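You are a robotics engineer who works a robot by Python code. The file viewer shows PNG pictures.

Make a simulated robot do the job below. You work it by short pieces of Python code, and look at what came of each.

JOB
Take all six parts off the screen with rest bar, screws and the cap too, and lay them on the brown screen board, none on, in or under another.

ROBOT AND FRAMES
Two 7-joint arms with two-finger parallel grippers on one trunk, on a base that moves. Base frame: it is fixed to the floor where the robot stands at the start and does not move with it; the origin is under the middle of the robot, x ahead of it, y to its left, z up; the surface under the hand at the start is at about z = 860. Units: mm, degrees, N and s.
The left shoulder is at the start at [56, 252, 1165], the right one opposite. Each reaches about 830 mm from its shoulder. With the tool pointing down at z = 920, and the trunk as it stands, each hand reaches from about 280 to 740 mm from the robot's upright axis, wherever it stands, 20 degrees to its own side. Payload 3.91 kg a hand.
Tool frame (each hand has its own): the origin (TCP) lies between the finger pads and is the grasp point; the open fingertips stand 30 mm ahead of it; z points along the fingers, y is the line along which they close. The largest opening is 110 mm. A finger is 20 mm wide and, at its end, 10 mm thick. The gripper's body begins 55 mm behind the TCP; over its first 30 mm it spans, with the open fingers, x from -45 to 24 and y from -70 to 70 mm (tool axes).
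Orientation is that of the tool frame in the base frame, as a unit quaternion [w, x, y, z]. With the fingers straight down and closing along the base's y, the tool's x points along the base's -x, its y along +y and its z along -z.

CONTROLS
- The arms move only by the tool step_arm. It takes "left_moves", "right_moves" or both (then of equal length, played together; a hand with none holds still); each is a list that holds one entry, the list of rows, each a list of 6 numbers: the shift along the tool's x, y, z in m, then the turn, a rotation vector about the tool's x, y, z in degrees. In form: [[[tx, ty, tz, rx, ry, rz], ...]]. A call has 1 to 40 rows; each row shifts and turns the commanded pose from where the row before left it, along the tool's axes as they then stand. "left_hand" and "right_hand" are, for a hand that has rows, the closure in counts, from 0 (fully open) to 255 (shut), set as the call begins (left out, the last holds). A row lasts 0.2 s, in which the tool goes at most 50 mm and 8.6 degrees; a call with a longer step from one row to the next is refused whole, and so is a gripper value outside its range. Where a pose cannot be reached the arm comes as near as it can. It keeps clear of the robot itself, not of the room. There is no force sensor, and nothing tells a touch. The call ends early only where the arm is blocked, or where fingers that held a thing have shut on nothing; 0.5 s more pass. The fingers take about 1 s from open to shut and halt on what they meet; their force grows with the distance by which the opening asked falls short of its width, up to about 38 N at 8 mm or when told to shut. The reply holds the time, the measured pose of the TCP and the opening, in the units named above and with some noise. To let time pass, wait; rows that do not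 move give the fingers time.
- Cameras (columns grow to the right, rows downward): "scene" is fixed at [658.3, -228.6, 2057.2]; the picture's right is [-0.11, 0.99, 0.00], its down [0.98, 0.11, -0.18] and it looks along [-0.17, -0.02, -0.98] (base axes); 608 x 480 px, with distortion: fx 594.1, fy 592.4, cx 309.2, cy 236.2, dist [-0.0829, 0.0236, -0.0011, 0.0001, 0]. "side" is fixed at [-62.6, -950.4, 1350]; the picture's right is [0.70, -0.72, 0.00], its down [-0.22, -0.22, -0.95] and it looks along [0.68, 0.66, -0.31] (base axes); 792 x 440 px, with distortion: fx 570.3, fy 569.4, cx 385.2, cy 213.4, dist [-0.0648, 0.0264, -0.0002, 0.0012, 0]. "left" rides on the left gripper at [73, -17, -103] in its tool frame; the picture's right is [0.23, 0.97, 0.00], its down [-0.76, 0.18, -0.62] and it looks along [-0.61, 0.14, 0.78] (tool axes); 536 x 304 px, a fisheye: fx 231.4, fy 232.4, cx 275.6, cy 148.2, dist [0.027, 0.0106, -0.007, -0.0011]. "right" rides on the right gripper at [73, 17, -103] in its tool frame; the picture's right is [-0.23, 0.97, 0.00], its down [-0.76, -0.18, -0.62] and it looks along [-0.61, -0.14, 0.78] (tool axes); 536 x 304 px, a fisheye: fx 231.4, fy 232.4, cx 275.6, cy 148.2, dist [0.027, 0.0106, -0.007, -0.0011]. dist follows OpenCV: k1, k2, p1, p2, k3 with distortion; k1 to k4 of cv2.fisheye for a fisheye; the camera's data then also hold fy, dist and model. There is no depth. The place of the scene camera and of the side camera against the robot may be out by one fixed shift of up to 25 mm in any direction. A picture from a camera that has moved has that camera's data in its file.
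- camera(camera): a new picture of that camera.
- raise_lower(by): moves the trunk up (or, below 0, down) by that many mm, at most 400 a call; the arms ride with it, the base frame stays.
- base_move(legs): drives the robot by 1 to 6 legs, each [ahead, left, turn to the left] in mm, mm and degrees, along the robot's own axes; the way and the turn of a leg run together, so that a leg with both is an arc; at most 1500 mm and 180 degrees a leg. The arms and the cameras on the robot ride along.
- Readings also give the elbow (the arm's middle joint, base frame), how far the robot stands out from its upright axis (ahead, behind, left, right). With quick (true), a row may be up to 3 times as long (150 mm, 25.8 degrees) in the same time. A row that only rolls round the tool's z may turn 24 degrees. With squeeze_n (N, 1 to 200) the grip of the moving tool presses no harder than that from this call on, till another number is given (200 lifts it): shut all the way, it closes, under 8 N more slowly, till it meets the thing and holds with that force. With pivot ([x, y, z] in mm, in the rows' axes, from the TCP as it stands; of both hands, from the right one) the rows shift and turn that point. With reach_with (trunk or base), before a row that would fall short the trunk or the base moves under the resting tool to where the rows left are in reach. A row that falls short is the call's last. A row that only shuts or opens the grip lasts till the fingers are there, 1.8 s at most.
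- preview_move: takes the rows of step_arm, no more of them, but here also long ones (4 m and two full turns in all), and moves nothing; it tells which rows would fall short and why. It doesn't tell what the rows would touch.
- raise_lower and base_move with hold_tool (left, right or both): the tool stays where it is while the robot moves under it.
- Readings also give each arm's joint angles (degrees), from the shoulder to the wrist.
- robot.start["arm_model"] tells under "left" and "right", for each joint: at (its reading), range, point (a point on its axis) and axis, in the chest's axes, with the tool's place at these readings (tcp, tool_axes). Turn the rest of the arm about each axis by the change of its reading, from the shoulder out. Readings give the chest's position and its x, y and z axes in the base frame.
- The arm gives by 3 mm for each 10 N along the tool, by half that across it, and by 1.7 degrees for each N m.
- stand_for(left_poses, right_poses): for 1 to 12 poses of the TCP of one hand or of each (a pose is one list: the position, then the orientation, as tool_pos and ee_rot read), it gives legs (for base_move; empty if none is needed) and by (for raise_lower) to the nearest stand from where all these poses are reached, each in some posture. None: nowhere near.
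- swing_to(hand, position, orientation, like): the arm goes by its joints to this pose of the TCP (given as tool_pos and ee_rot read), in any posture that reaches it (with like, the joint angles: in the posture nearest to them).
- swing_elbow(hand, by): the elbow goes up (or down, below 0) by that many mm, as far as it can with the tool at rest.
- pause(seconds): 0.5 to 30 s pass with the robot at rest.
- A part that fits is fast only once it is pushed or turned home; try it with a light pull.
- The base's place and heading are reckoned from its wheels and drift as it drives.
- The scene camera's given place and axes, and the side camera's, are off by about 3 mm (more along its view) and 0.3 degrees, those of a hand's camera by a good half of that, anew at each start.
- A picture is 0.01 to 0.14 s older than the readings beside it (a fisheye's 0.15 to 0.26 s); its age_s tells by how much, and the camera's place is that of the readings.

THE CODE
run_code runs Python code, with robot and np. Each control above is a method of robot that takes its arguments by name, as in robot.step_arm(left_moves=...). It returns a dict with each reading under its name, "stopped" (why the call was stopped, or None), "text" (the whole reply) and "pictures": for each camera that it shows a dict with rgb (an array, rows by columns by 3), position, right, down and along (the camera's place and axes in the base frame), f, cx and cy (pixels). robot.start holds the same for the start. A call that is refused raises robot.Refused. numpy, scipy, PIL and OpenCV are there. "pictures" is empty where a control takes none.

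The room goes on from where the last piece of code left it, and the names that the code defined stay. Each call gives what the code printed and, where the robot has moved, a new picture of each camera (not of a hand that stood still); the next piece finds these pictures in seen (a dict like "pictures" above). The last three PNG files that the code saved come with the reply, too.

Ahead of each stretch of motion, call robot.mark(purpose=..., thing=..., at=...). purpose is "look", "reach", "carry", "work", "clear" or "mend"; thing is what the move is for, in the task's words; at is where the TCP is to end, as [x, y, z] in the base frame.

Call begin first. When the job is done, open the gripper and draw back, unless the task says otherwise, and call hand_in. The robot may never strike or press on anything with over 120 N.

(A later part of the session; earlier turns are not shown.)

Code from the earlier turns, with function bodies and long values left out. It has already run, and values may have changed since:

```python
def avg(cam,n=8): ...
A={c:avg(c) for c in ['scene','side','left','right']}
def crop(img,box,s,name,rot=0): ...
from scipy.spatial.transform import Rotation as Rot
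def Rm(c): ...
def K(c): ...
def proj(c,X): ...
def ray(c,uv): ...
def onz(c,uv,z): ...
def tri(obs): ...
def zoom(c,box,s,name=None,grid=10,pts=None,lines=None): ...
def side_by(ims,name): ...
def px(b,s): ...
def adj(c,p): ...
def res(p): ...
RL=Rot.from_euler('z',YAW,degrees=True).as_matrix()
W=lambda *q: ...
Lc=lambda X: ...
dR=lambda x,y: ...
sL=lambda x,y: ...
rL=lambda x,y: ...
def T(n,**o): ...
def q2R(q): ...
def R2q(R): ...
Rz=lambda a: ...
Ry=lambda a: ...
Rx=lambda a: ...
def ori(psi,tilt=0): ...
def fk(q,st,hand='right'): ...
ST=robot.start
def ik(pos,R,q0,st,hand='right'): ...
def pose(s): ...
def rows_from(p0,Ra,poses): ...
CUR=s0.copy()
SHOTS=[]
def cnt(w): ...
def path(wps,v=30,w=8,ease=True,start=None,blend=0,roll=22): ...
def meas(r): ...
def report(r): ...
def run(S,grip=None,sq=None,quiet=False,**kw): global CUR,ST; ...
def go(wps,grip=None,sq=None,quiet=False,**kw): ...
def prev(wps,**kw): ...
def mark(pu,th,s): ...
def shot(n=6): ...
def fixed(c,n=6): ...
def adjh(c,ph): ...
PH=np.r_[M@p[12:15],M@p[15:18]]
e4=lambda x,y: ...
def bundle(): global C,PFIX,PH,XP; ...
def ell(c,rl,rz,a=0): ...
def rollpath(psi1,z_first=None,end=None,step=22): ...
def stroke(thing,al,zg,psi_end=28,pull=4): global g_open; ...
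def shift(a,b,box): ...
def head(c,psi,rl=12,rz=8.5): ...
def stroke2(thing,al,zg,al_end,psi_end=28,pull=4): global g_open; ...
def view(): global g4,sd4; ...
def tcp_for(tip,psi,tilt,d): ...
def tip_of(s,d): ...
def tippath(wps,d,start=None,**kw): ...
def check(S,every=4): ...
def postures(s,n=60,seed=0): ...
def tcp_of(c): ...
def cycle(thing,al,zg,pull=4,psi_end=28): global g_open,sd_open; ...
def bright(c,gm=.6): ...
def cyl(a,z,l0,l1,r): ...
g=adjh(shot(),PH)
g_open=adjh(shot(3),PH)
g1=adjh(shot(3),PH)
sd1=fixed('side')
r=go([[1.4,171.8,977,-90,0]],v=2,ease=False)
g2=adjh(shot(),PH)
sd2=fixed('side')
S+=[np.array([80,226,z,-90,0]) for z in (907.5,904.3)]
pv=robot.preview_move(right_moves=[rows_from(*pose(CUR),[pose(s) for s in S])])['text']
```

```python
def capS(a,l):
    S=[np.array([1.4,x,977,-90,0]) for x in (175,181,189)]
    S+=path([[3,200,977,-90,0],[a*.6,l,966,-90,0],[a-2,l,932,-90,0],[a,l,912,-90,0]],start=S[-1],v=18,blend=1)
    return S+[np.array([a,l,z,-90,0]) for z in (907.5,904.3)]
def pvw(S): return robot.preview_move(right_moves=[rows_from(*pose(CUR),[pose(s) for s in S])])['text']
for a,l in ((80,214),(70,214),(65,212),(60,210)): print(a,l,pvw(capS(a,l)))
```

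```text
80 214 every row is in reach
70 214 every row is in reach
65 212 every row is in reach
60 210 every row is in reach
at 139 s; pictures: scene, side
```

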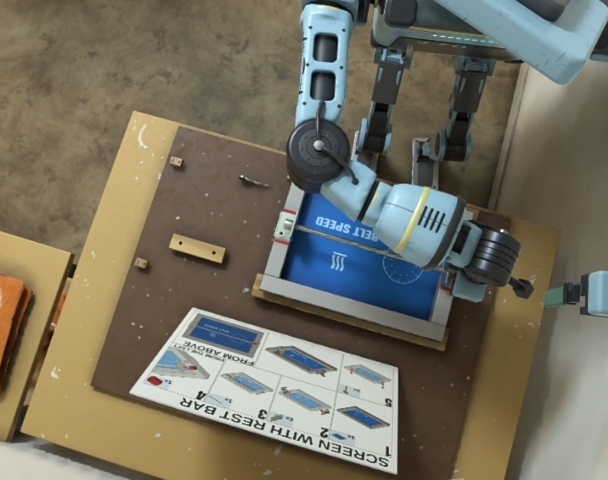

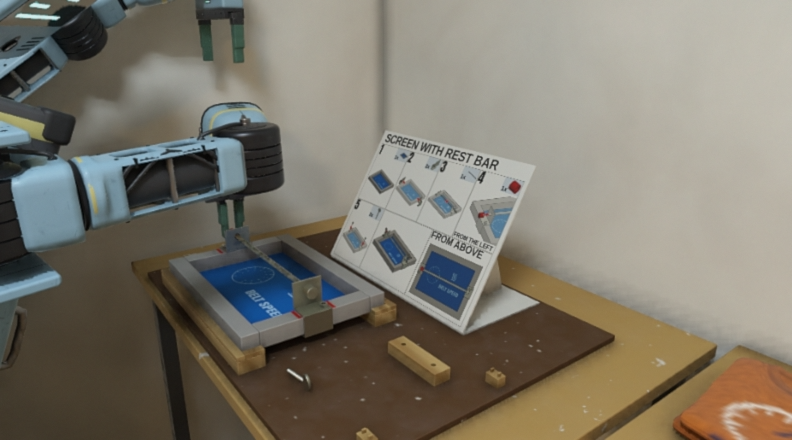

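```python
S=capS(73,213.5)
mark('carry','cap',S[-1])
r=run(S)
g2=adjh(shot(),PH); print(tcp_of(SHOTS[-1]))
zoom(bright(g2),(200,50,350,180),7,'a.png')
```

```text
t 141.8 cmd [ 73.  213.5 904.3 -90.    0. ] meas [ 73.9 213.  907. ] rot err [ 0.1 -0.2 -0.1] w 18.5 stop None
   q [107.8, -12.0, -94.6, 37.5, -90.9, 83.3, -30.4] elbow [373.3, -156.7, 1131.9]
[ 72.3 214.7 906.1]
at 142 s; pictures: scene, right, side, a.png
```

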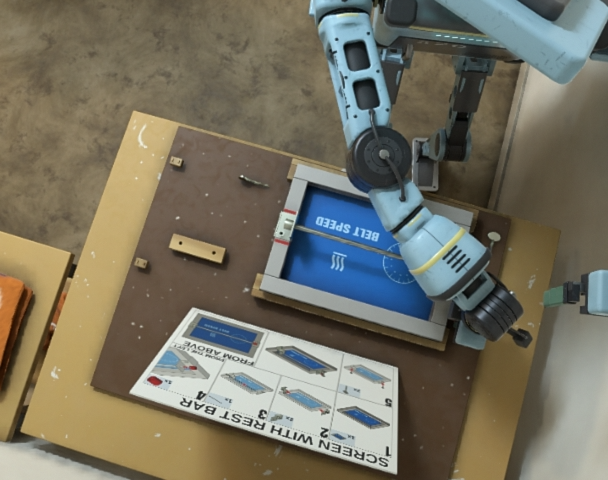

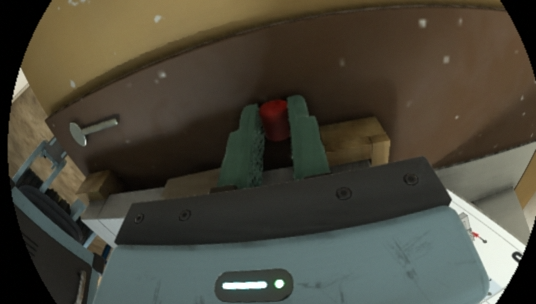

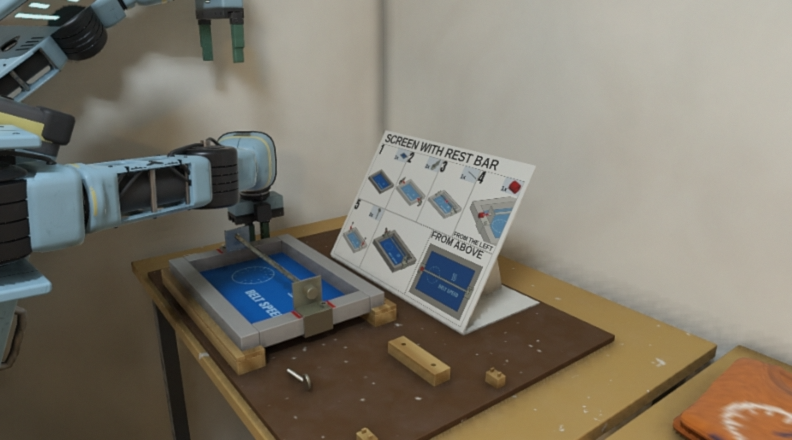

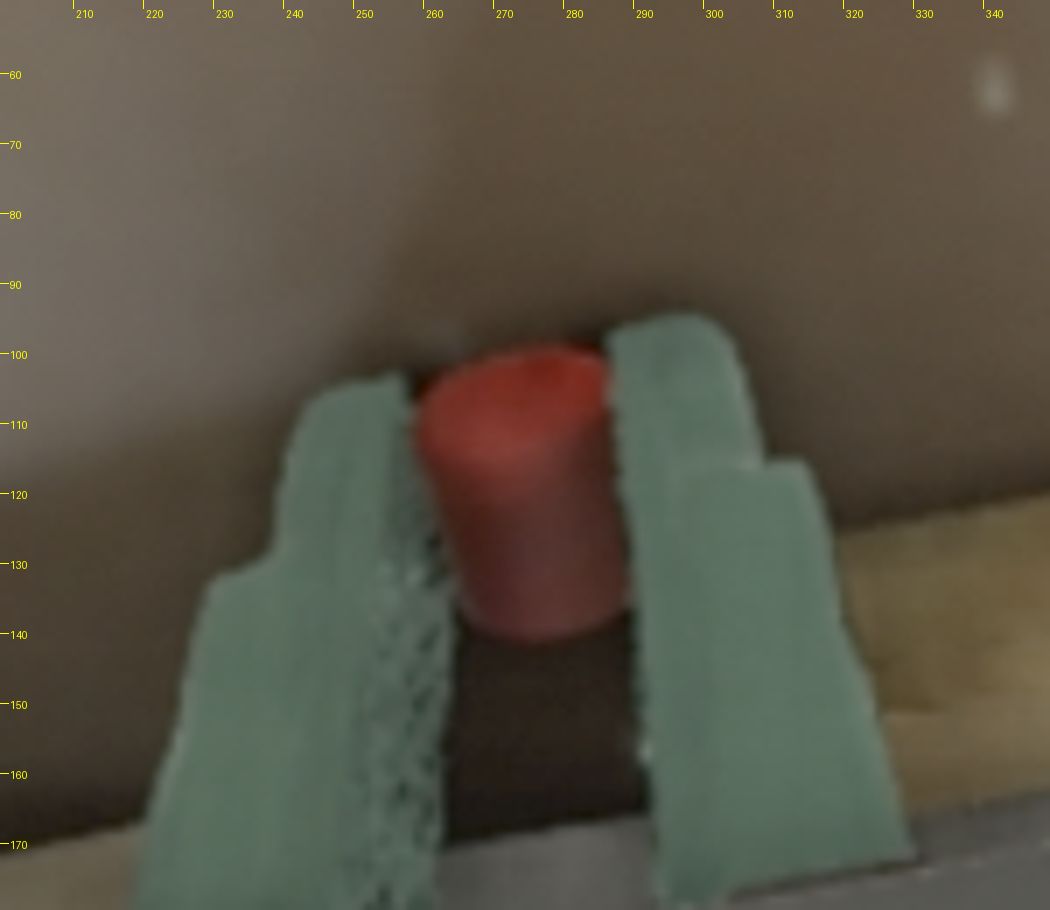

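```python
mark('clear','cap',CUR)
r=run([CUR.copy(),CUR.copy()],grip=cnt(25))
g2=adjh(shot(),PH); sc=fixed('scene',10); sd=fixed('side',10)
Ls=cyl(0,953,-165.5,-149.5,9)
side_by([zoom(bright(g2),(230,70,320,160),6),zoom(sc,(270,205,310,245),13,lines=Ls),zoom(sd,(290,270,330,310),13,lines=Ls)],'a.png')
S=path([[73,213.5,950,-90,0],[62,195,1030,-90,0],[30,20,1045,-90,0],[4,-145,1035,-90,0],[0,-161,1020,-90,0]],v=35,blend=1)
print(np.array(S)); print(pvw(S))
```

```text
t 142.5 cmd [ 73.  213.5 904.3 -90.    0. ] meas [ 74.3 214.  904.7] rot err [ 0.1 -0.2 -0.1] w 24.8 stop None
   q [107.6, -11.9, -94.7, 37.8, -91.0, 83.1, -30.3] elbow [373.8, -153.9, 1132.2]
[[  73.   213.5  920.9  -90.     0. ]
 [  71.4  210.8  953.6  -90.     0. ]
 [  68.1  205.2  985.8  -90.     0. ]
 [  63.5  194.4 1013.8  -90.     0. ]
 [  58.2  173.2 1029.7  -90.     0. ]
 [  52.4  142.5 1034.5  -90.     0. ]
 [  46.5  110.  1037.3  -90.     0. ]
 [  40.5   77.6 1040.1  -90.     0. ]
 [  34.6   45.1 1042.7  -90.     0. ]
 [  29.    12.6 1043.6  -90.     0. ]
 [  23.7  -20.  1042.6  -90.     0. ]
 [  18.5  -52.7 1040.6  -90.     0. ]
 [  13.4  -85.4 1038.6  -90.     0. ]
 [   8.2 -117.8 1036.1  -90.     0. ]
 [   2.9 -148.5 1029.8  -90.     0. ]
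 [   0.  -161.  1020.   -90.     0. ]]
every row is in reach
at 143 s; pictures: scene, right, side, a.png
```

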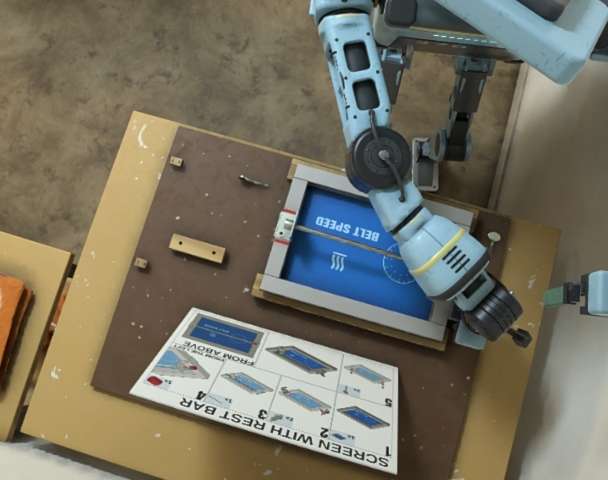

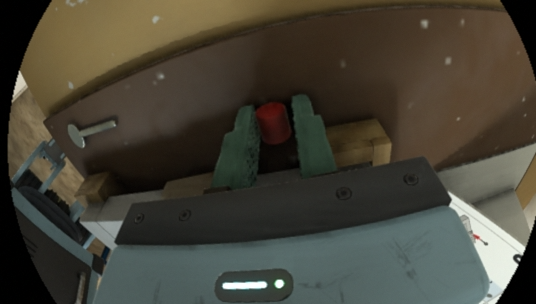

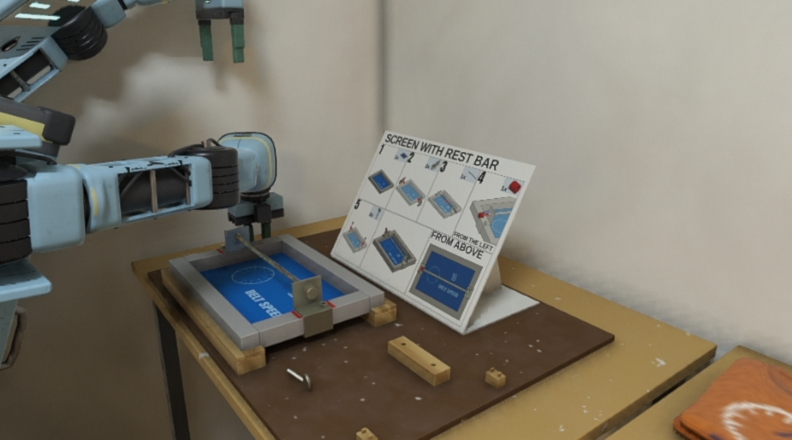

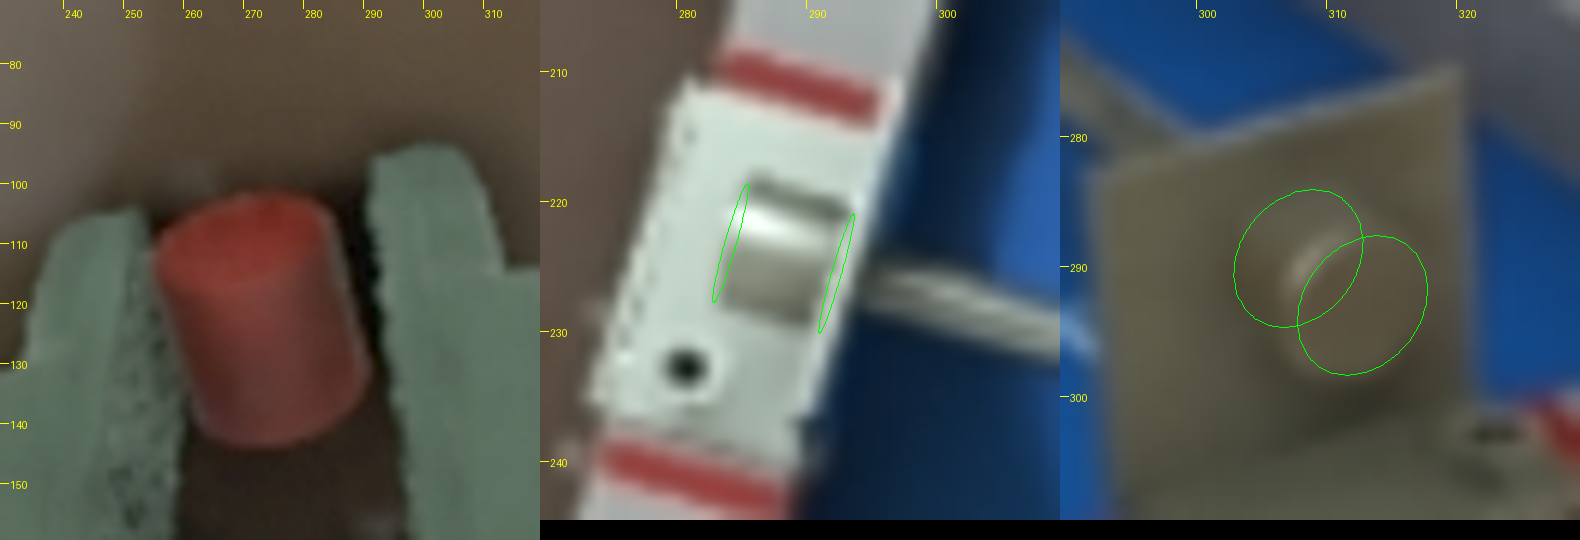

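```python
S=path([[73,213.5,950,-90,0],[62,195,1030,-90,0],[30,20,1045,-90,0],[3,-145,1035,-90,0],[-1,-161,1018,-90,0]],v=35,blend=1)
mark('reach','rest bar',[-1,-161,976.5])
r=run(S,grip=cnt(36))
g=adjh(shot(),PH); print(tcp_of(SHOTS[-1])); sd=fixed('side'); sc=fixed('scene')
Ls=cyl(-1,953.2,-165,-149.5,9)+[[W(-25,-149.5,971),W(25,-149.5,971)]]
side_by([zoom(g,(225,45,325,135),8,lines=Ls),zoom(sd,(280,240,350,330),8,lines=Ls)],'a.png')
zoom(bright(sc),(420,215,530,360),6,'b.png',pts=[W(73,213,882)])
```

```text
t 146.1 cmd [  -1. -161. 1018.  -90.    0.] meas [  -0.4 -161.7 1018.9] rot err [ 0.1 -0.2 -0.1] w 35.6 stop None
   q [119.8, 59.9, -89.6, 113.1, -85.2, 93.7, -26.8] elbow [249.1, -523.6, 1184.5]
[  -1.7 -160.4 1018. ]
at 146 s; pictures: scene, right, side, a.png, b.png
```

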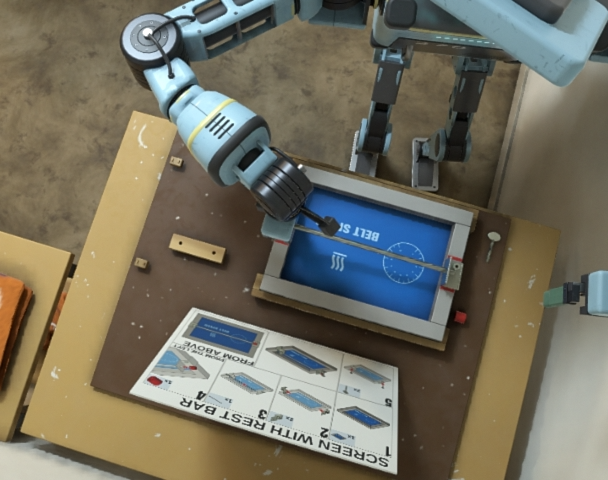

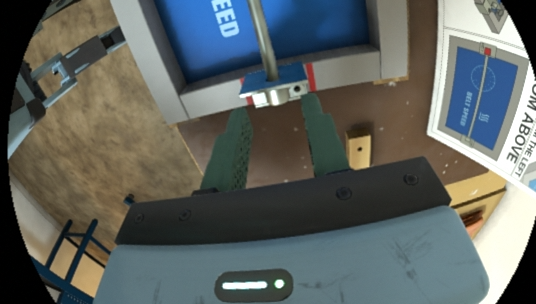

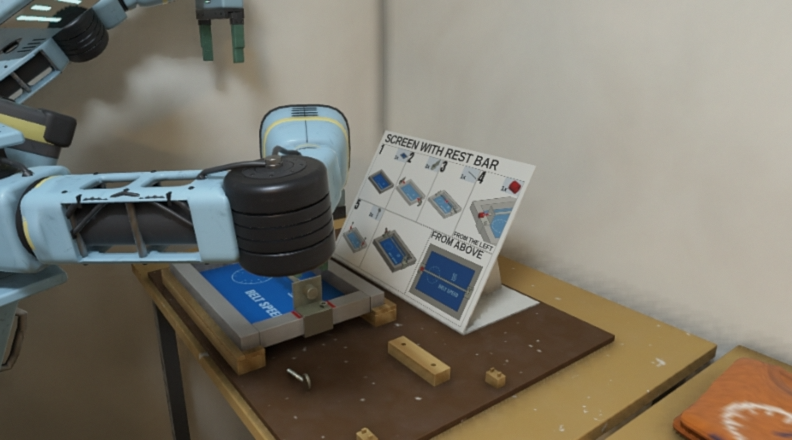

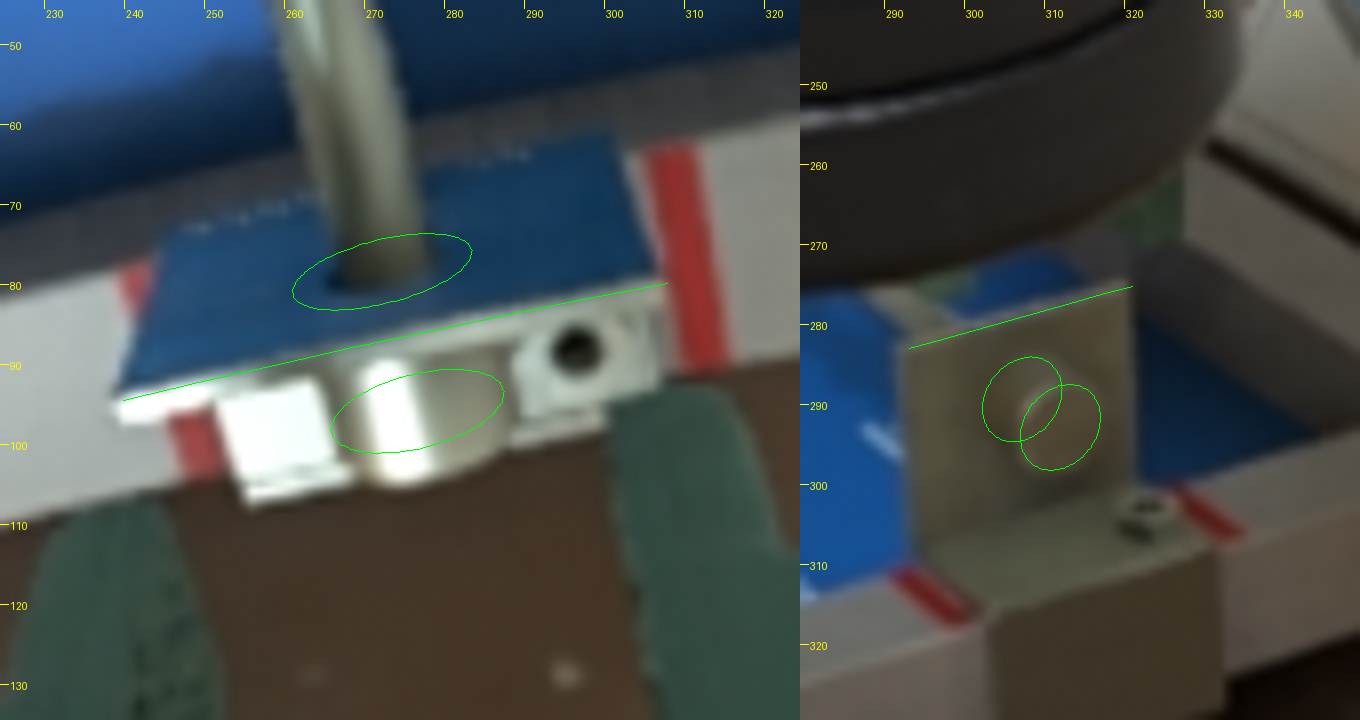

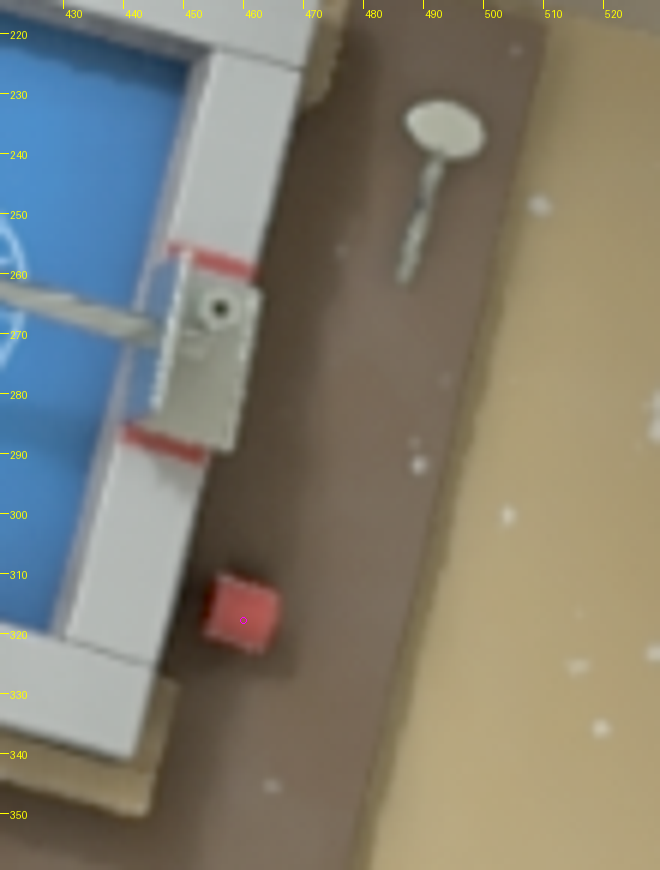

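```python
print('tip',Lc(onz(sc,(454,271.5),954)))
r=go([[-1,-163,1002,-90,0],[-1,-163,976,-90,0]],v=15)
g_open=adjh(shot(3),PH)
r=run([CUR.copy()],grip=255); assert 12<r['right_gripper_width']<22
g1=adjh(shot(3),PH); sd1=fixed('side')
def rodpt(l): return np.array([-1+(l+163)*.007,l,976+min(1,(-163-l)/20)*.7+(-163-l)*.004,-90,0])
SR=[rodpt(l) for l in [-166,-172,-181,-193,-208,-225,-243,-261,-275,-283]]
pv=pvw(SR+[rodpt(l) for l in range(-300,-500,-18)]); print(pv); assert 'every row' in pv
mark('work','rest bar',rodpt(-490))
r=run(SR)
g2=adjh(shot(),PH); sd2=fixed('side')
side_by([zoom(s,(230,0,320,160),5) for s in (g_open,g1,g2)],'a.png')
side_by([zoom(s,(230,220,400,360),4) for s in (sd1,sd2)],'b.png')
```

```text
tip [  0.1 164.4 954. ]
t 147.4 cmd [  -1. -163.  976.  -90.    0.] meas [  -0.8 -162.7  976.3] rot err [ 0.  -0.2 -0.1] w 35.6 stop None
   q [115.1, 60.3, -91.3, 113.5, -89.7, 89.4, -27.0] elbow [249.1, -526.3, 1169.8]
t 147.9 cmd [  -1. -163.  976.  -90.    0.] meas [  -1.3 -162.2  976.7] rot err [ 0.  -0.2 -0.1] w 19.0 stop None
   q [115.2, 60.3, -91.2, 113.6, -89.6, 89.5, -27.0] elbow [249.1, -526.3, 1169.8]
every row is in reach
t 150.4 cmd [  -1.8 -283.   977.2  -90.     0. ] meas [  -1.3 -283.3  978.9] rot err [ 0.2 -0.1 -0.2] w 19.1 stop None
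   q [113.4, 76.4, -88.8, 111.3, -89.8, 90.4, -45.2] elbow [162.7, -570.5, 1162.8]
at 150 s; pictures: scene, right, side, a.png, b.png
```

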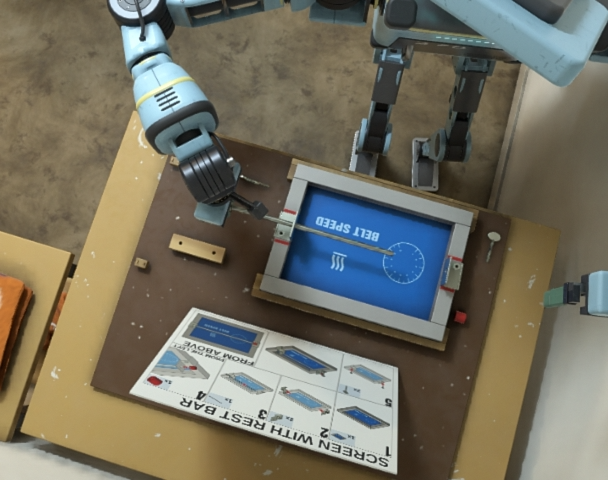

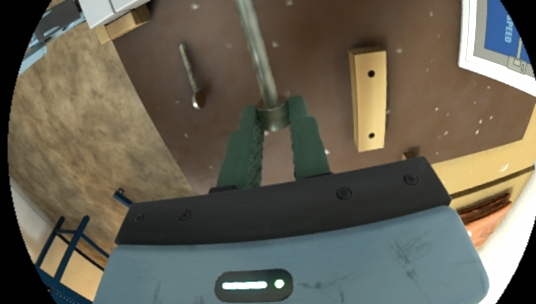

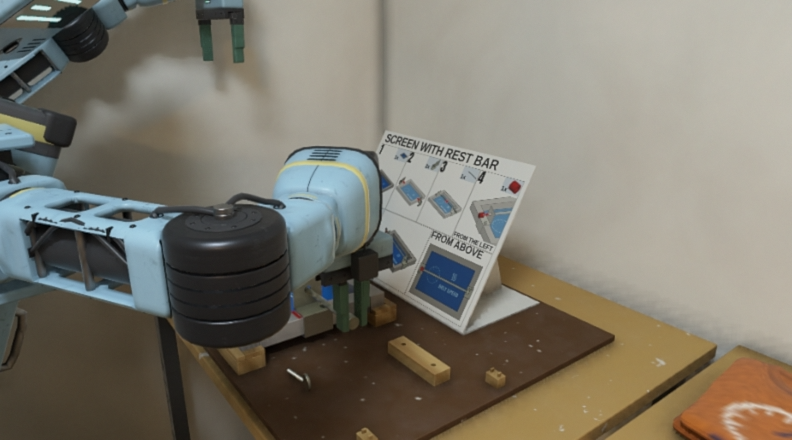

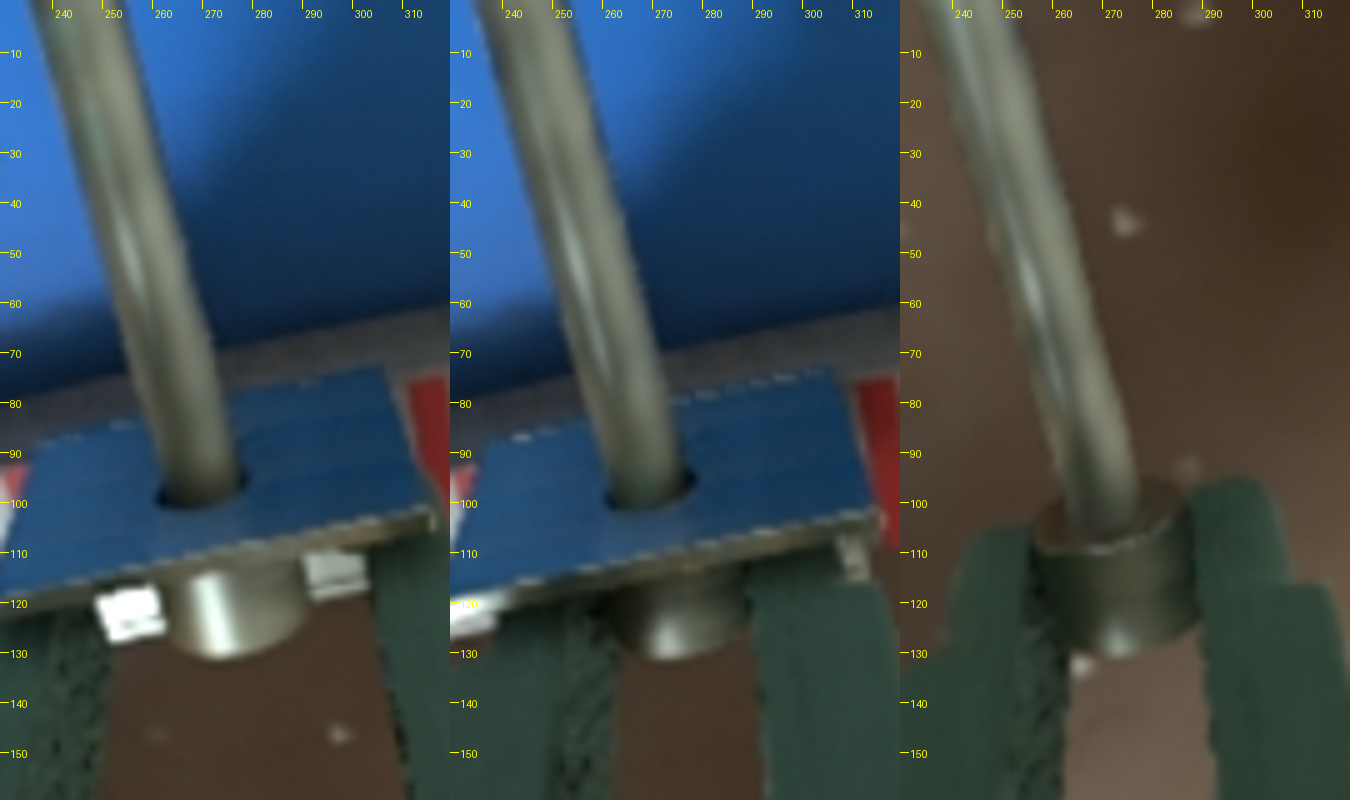

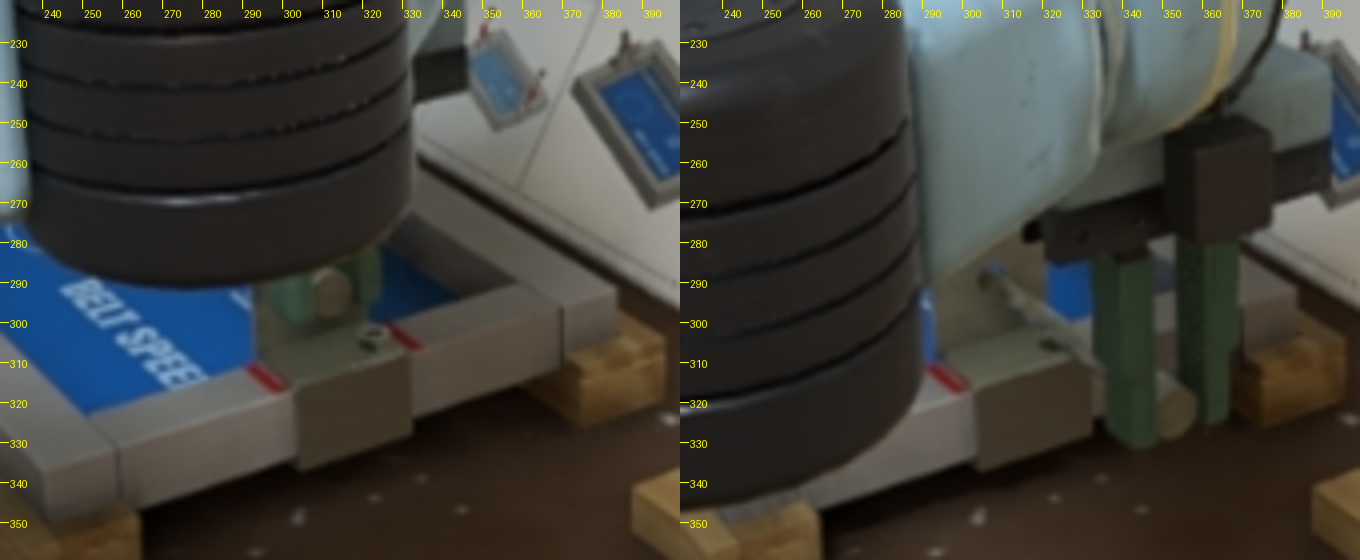

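```python
SR=[rodpt(l) for l in [-291,-307,-327,-349,-371,-393,-415,-435,-452,-466,-476,-482,-486]]
r=run(SR)
g3=adjh(shot(),PH); sd3=fixed('side'); sc3=fixed('scene')
pm=Lc(r['right_tool_pos']); Ls=[[W(pm+[0,0,-23]),W(pm+[2.3,327,-23])]]
side_by([zoom(s,(230,0,320,160),5) for s in (g2,g3)],'a.png')
side_by([zoom(sd3,(260,240,420,400),5,lines=Ls),zoom(sc3,(230,190,320,260),8,lines=Ls)],'b.png')
```

```text
t 153.3 cmd [  -3.3 -486.   978.   -90.     0. ] meas [  -4.  -485.2  978. ] rot err [-0.2 -0.3 -0.1] w 19.1 stop None
   q [109.0, 89.5, -84.5, 89.4, -90.3, 90.4, -80.3] elbow [89.9, -585.8, 1163.7]
at 153 s; pictures: scene, right, side, a.png, b.png
```

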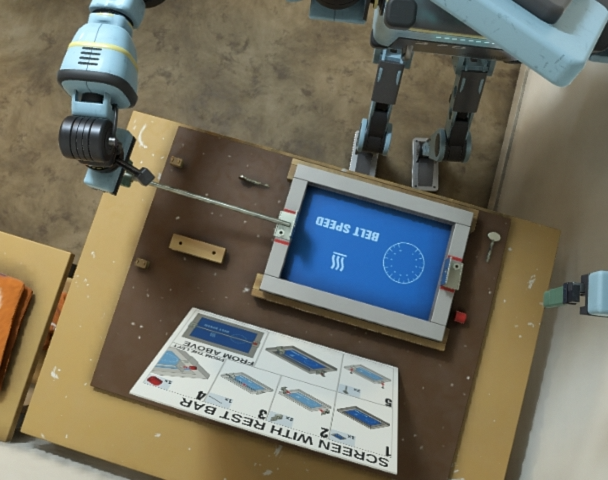

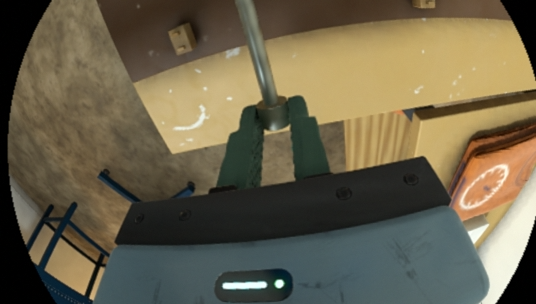

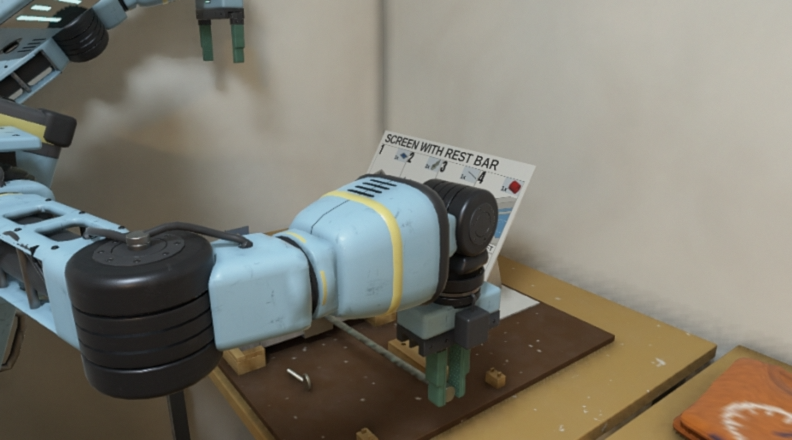

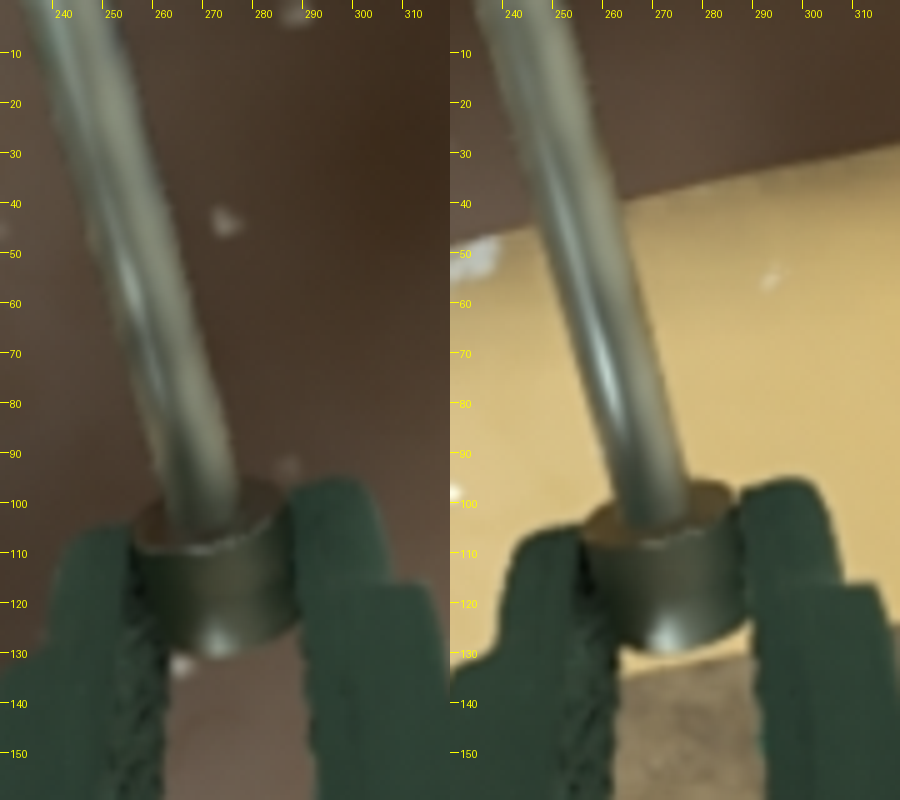

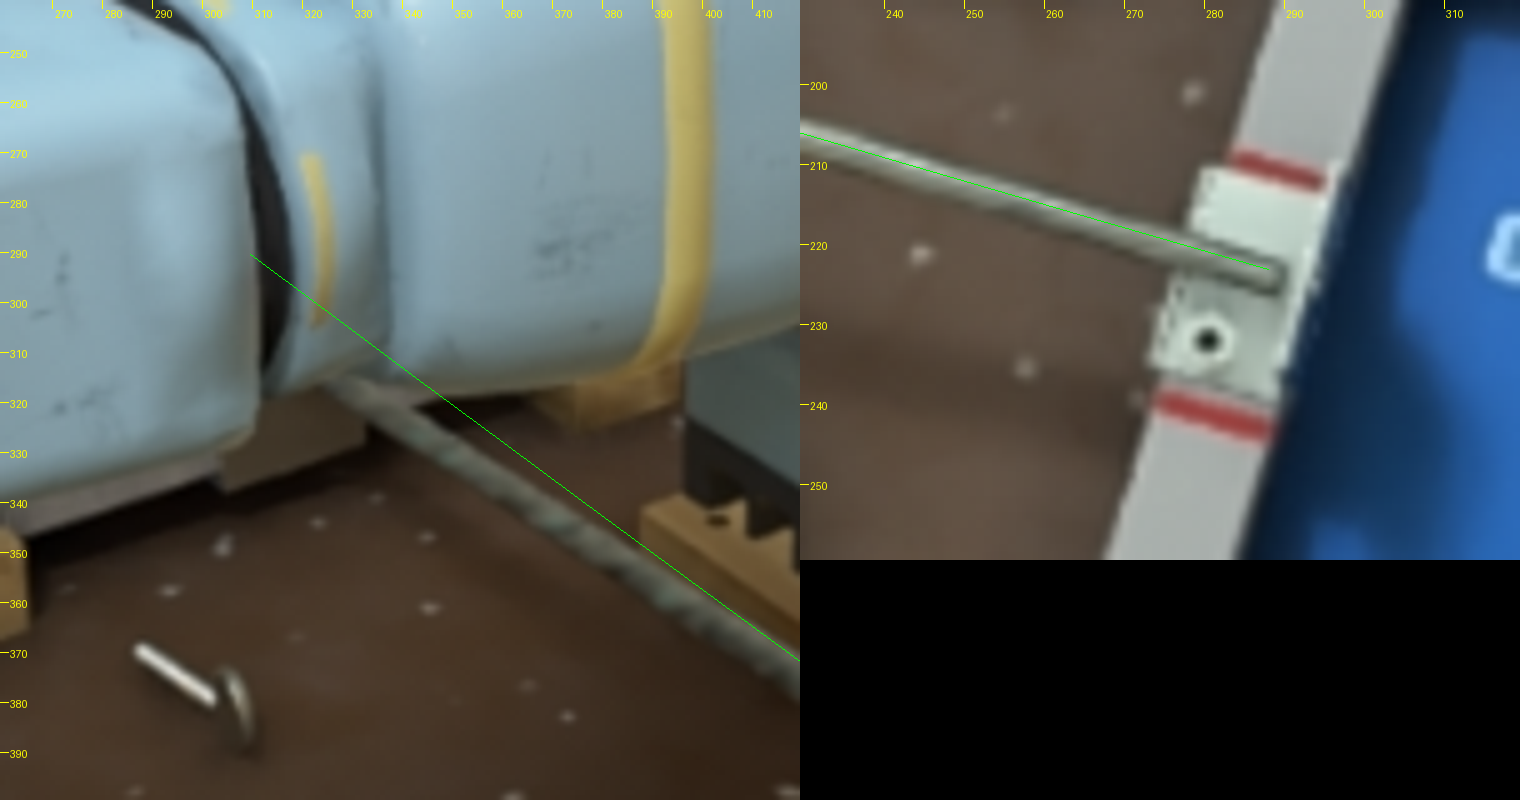

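```python
tip0=Lc(onz(sc3,(289.8,224.2),932.3)); print('tip',tip0)
Rh0=RL.T@pose(CUR)[1]; H0=CUR[:3]+23*Rh0[:,2]; u=tip0-H0; LR=np.linalg.norm(u)
b0=np.degrees(np.arcsin(u[2]/LR)); y0=np.degrees(np.arctan2(-u[0],u[1])); print(H0,LR,b0,y0)
Rrod=lambda y,b,f:Rz(y)@Rx(b)@Ry(f)
TR=Rrod(y0,b0,0).T@Rh0
def rpose(s):   # s: tip a,l,z, pitch, roll
    R=Rrod(y0,s[3],s[4]); H=np.array(s[:3])-LR*R[:,1]; Rh=R@TR
    return W(H-23*Rh[:,2]),RL@Rh
RC=np.r_[tip0,b0,0]
def rcheck(S,every=3):
    rows=np.array(rows_from(*rpose(RC),[rpose(s) for s in S]))
    print(len(S),'rows; max',np.linalg.norm(rows[:,:3],axis=1).max()*1000,np.linalg.norm(rows[:,3:],axis=1).max())
    q=np.array(ST['right_joint angles'])
    for i,s in enumerate(S):
        q,e=ik(*rpose(s),q,ST); P=fk(q,ST)[2]
        if i%every==0 or i==len(S)-1: print(s,'tcp',Lc(rpose(s)[0]),'q',q,round(e,1),'elb',Lc(P[3]),'wr',Lc(P[5]))
    print(robot.preview_move(right_moves=[rows[:40].tolist()])['text'])
S=path([[0,-158,932.3,-10,-85],[5,-165,985,-10,-85],[80,-155,985,-11,-85],[165,-60,975,-13,-85],[165,-58,880,-15,-85],[170,-50,877,-1,0]],start=RC,v=40,w=8.3,ease=False)
rcheck(S)
print('rack',[Lc(tri([(g2,a),(g3,b)])[0]) for a,b in (((118,192),(104,175)),((85,217),(73,207)),((61,219),(49,209)))])
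zoom(sd3,(300,280,480,420),6,'a.png',lines=[[W(H0),W(tip0)]])
```

```text
tip [  -4.9 -156.6  932.3]
[  -3.3 -486.   955. ] 330.21877247147796 -3.940361294309186 0.2896314489984056
30 rows; max 39.73989236442739 8.146313542497474
[  -4.5 -156.7  932.3   -4.5   -8.1] tcp [  -6.  -485.7  981.1] q [109.2  94.1 -84.8  95.3 -91.7  82.6 -79.5] 0.0 elb [-340.2 -513.1 1166.5] wr [ -32.9 -484.1 1169.2]
[  -3.  -157.1  932.3   -6.3  -32.5] tcp [ -13.7 -484.9  987.7] q [ 110.7  108.1  -90.5  110.9 -100.    55.1  -77.1] 0.0 elb [-421.4 -518.5 1168.2] wr [-115.7 -481.  1148. ]
[  -1.6 -157.5  932.3   -8.   -56.9] tcp [ -19.2 -484.4  990.9] q [ 116.1  118.2 -103.9  118.3 -118.1   25.3  -71.2] 0.0 elb [-480.3 -509.7 1152.2] wr [-178.  -483.8 1095.2]
[  -0.2 -157.9  932.3   -9.7  -81.3] tcp [ -21.2 -484.5  991.8] q [ 139.3  127.9 -126.   115.8 -132.3    2.7  -77.1] 0.0 elb [-513.6 -485.4 1068.8] wr [-208.6 -493.5 1022.4]
[  50.9 -158.9  985.   -10.6  -85. ] tcp [  29.7 -484.7 1048.1] q [ 144.5  120.2 -123.4  112.3 -135.3    6.2  -70.7] 0.0 elb [-467.6 -500.6 1076. ] wr [-159.1 -495.6 1066.6]
[138.8 -89.3 978.1 -12.4 -85. ] tcp [ 117.6 -413.1 1051.2] q [ 169.1  108.2 -147.   110.2 -164.    18.   -42. ] 14.4 elb [-377.9 -506.6 1077.4] wr [ -78.5 -431.4 1081.1]
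[165.  -58.4 896.7 -14.6 -85. ] tcp [ 143.8 -379.   982.5] q [ 161.5  102.7 -147.   109.1 -164.    15.9  -39. ] 72.9 elb [-367.1 -511.8 1105. ] wr [ -73.3 -426.2 1064.6]
[166.2 -56.1 879.3 -11.6 -64.3] tcp [ 147.2 -379.2  955.7] q [  27.5   68.2   -7.2  103.7 -152.3   37.6  -54.7] 0.0 elb [-313.8 -481.6 1039.2] wr [ -23.7 -376.4 1038.8]
[167.6 -53.8 878.4  -7.6 -40.2] tcp [ 154.5 -380.4  939.8] q [  48.7   62.1  -15.2   93.9 -131.    66.   -72.1] 0.0 elb [-260.6 -455.1 1028.7] wr [  32.1 -374.8 1085. ]
[169.1 -51.5 877.6  -3.6 -16.1] tcp [ 164.4 -381.3  920.7] q [  69.8   51.4  -23.2   71.4 -127.1   90.5  -82.6] 0.0 elb [-188.  -404.5 1033. ] wr [ 111.8 -383.  1103.3]
[170. -50. 877.  -1.   0.] tcp [ 171.7 -381.3  905.7] q [  84.9   42.   -29.1   45.  -131.   100.2  -92.5] 0.0 elb [-132.9 -353.5 1062.5] wr [ 171.6 -391.2 1095.5]
every row is in reach
rack [array([-1730. , -1274.8,   -96.4]), array([-2901. , -1712.4,  -171.3]), array([-3213.5, -1559.2,   -18.9])]
at 153 s; pictures: scene, side, a.png
```

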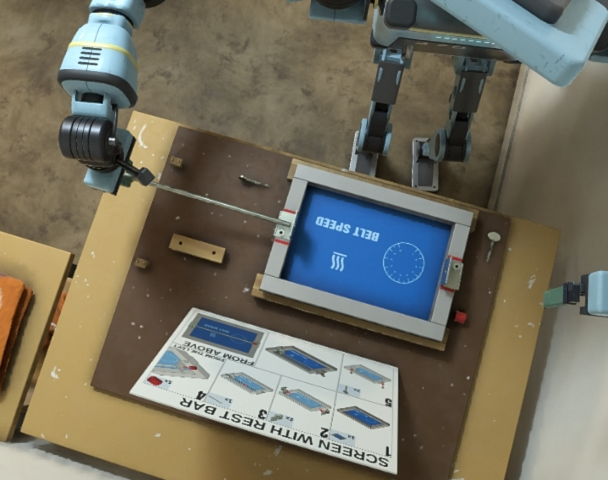

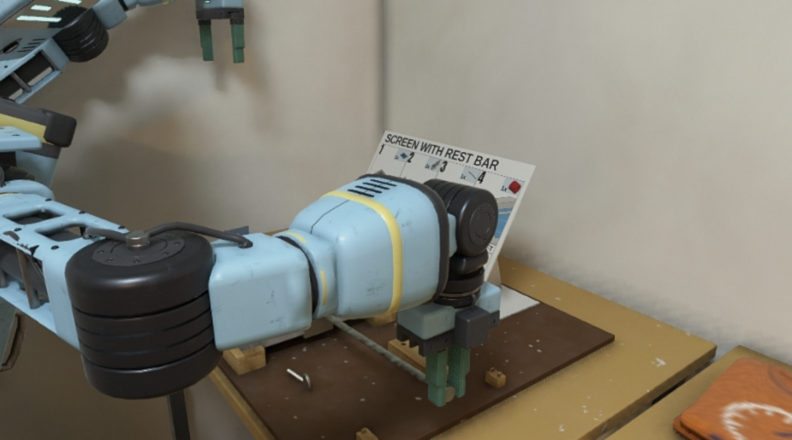

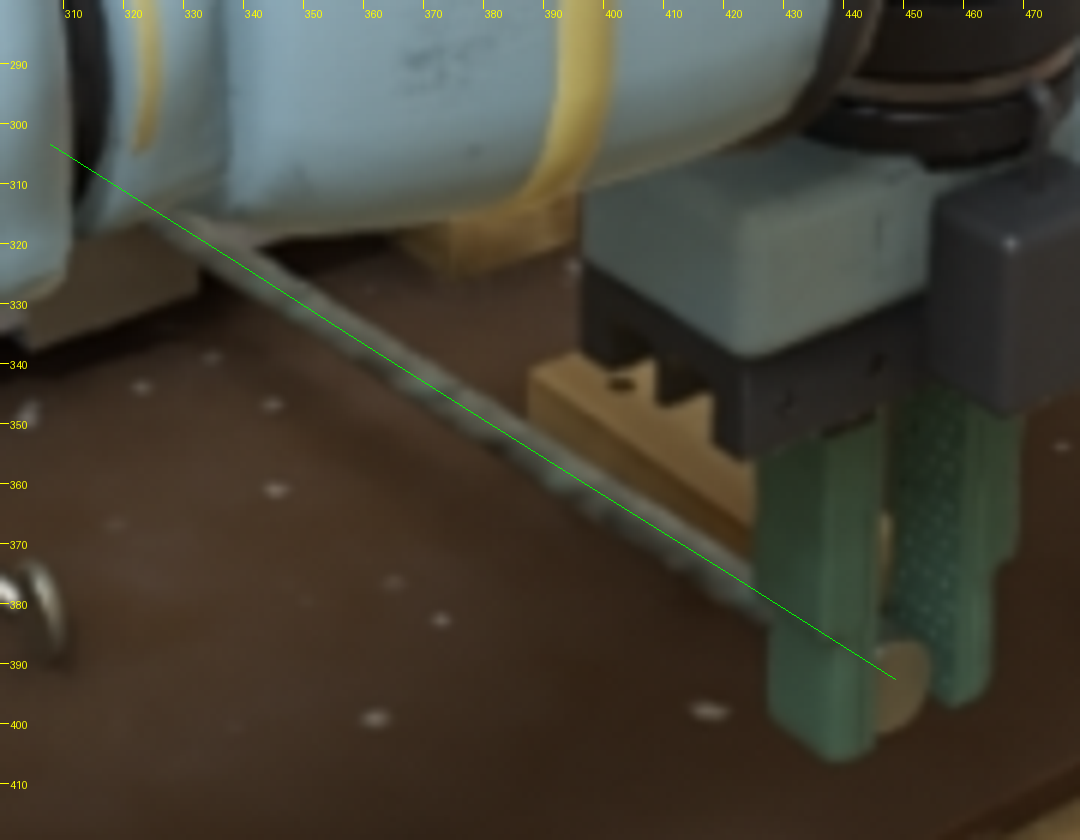

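```python
def rrun(S,**kw):
    global RC,ST
    r=robot.step_arm(right_moves=[rows_from(*rpose(RC),[rpose(s) for s in S])],**kw); RC=np.array(S[-1],float); ST=r
    P_,R_=rpose(RC)
    print('t',r['time'],'cmd',Lc(P_),'meas',Lc(r['right_tool_pos']),'rot err',np.degrees(Rot.from_matrix(RL.T@q2R(r['right_ee_rot'])@R_.T@RL).as_rotvec()),'w',r['right_gripper_width'],r['stopped'],r['right_joint angles'],Lc(r['right_elbow']))
    if r['stopped']: print(r['text']); raise RuntimeError('stopped')
    return r
def rodline(s):
    R=Rrod(y0,s[3],s[4]); return [W(np.array(s[:3])-LR*R[:,1]),W(np.array(s[:3]))]
S=path([[-9,-159,932.3,-8,-82]],start=RC,v=40,w=7.5)
print(robot.preview_move(right_moves=[rows_from(*rpose(RC),[rpose(s) for s in S])])['text'])
mark('carry','rest bar',[170,-381,906])
r=rrun(S)
g5=adjh(shot(),PH); sd5=fixed('side'); sc5=fixed('scene')
side_by([zoom(s,(220,0,320,160),5) for s in (g3,g5)],'a.png')
side_by([zoom(sd5,(260,240,460,420),4,lines=[rodline(RC)]),zoom(sc5,(230,190,320,260),8,lines=[rodline(RC)])],'b.png')
```

```text
every row is in reach
t 156.1 cmd [ -30.1 -487.2  981.6] meas [ -31.9 -486.4  981.7] rot err [-0.1  0.1 -0. ] w 19.1 None [137.7, 129.2, -127.0, 115.3, -139.0, -1.2, -69.8] [-521.4 -481.2 1075. ]
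at 156 s; pictures: scene, right, side, a.png, b.png
```

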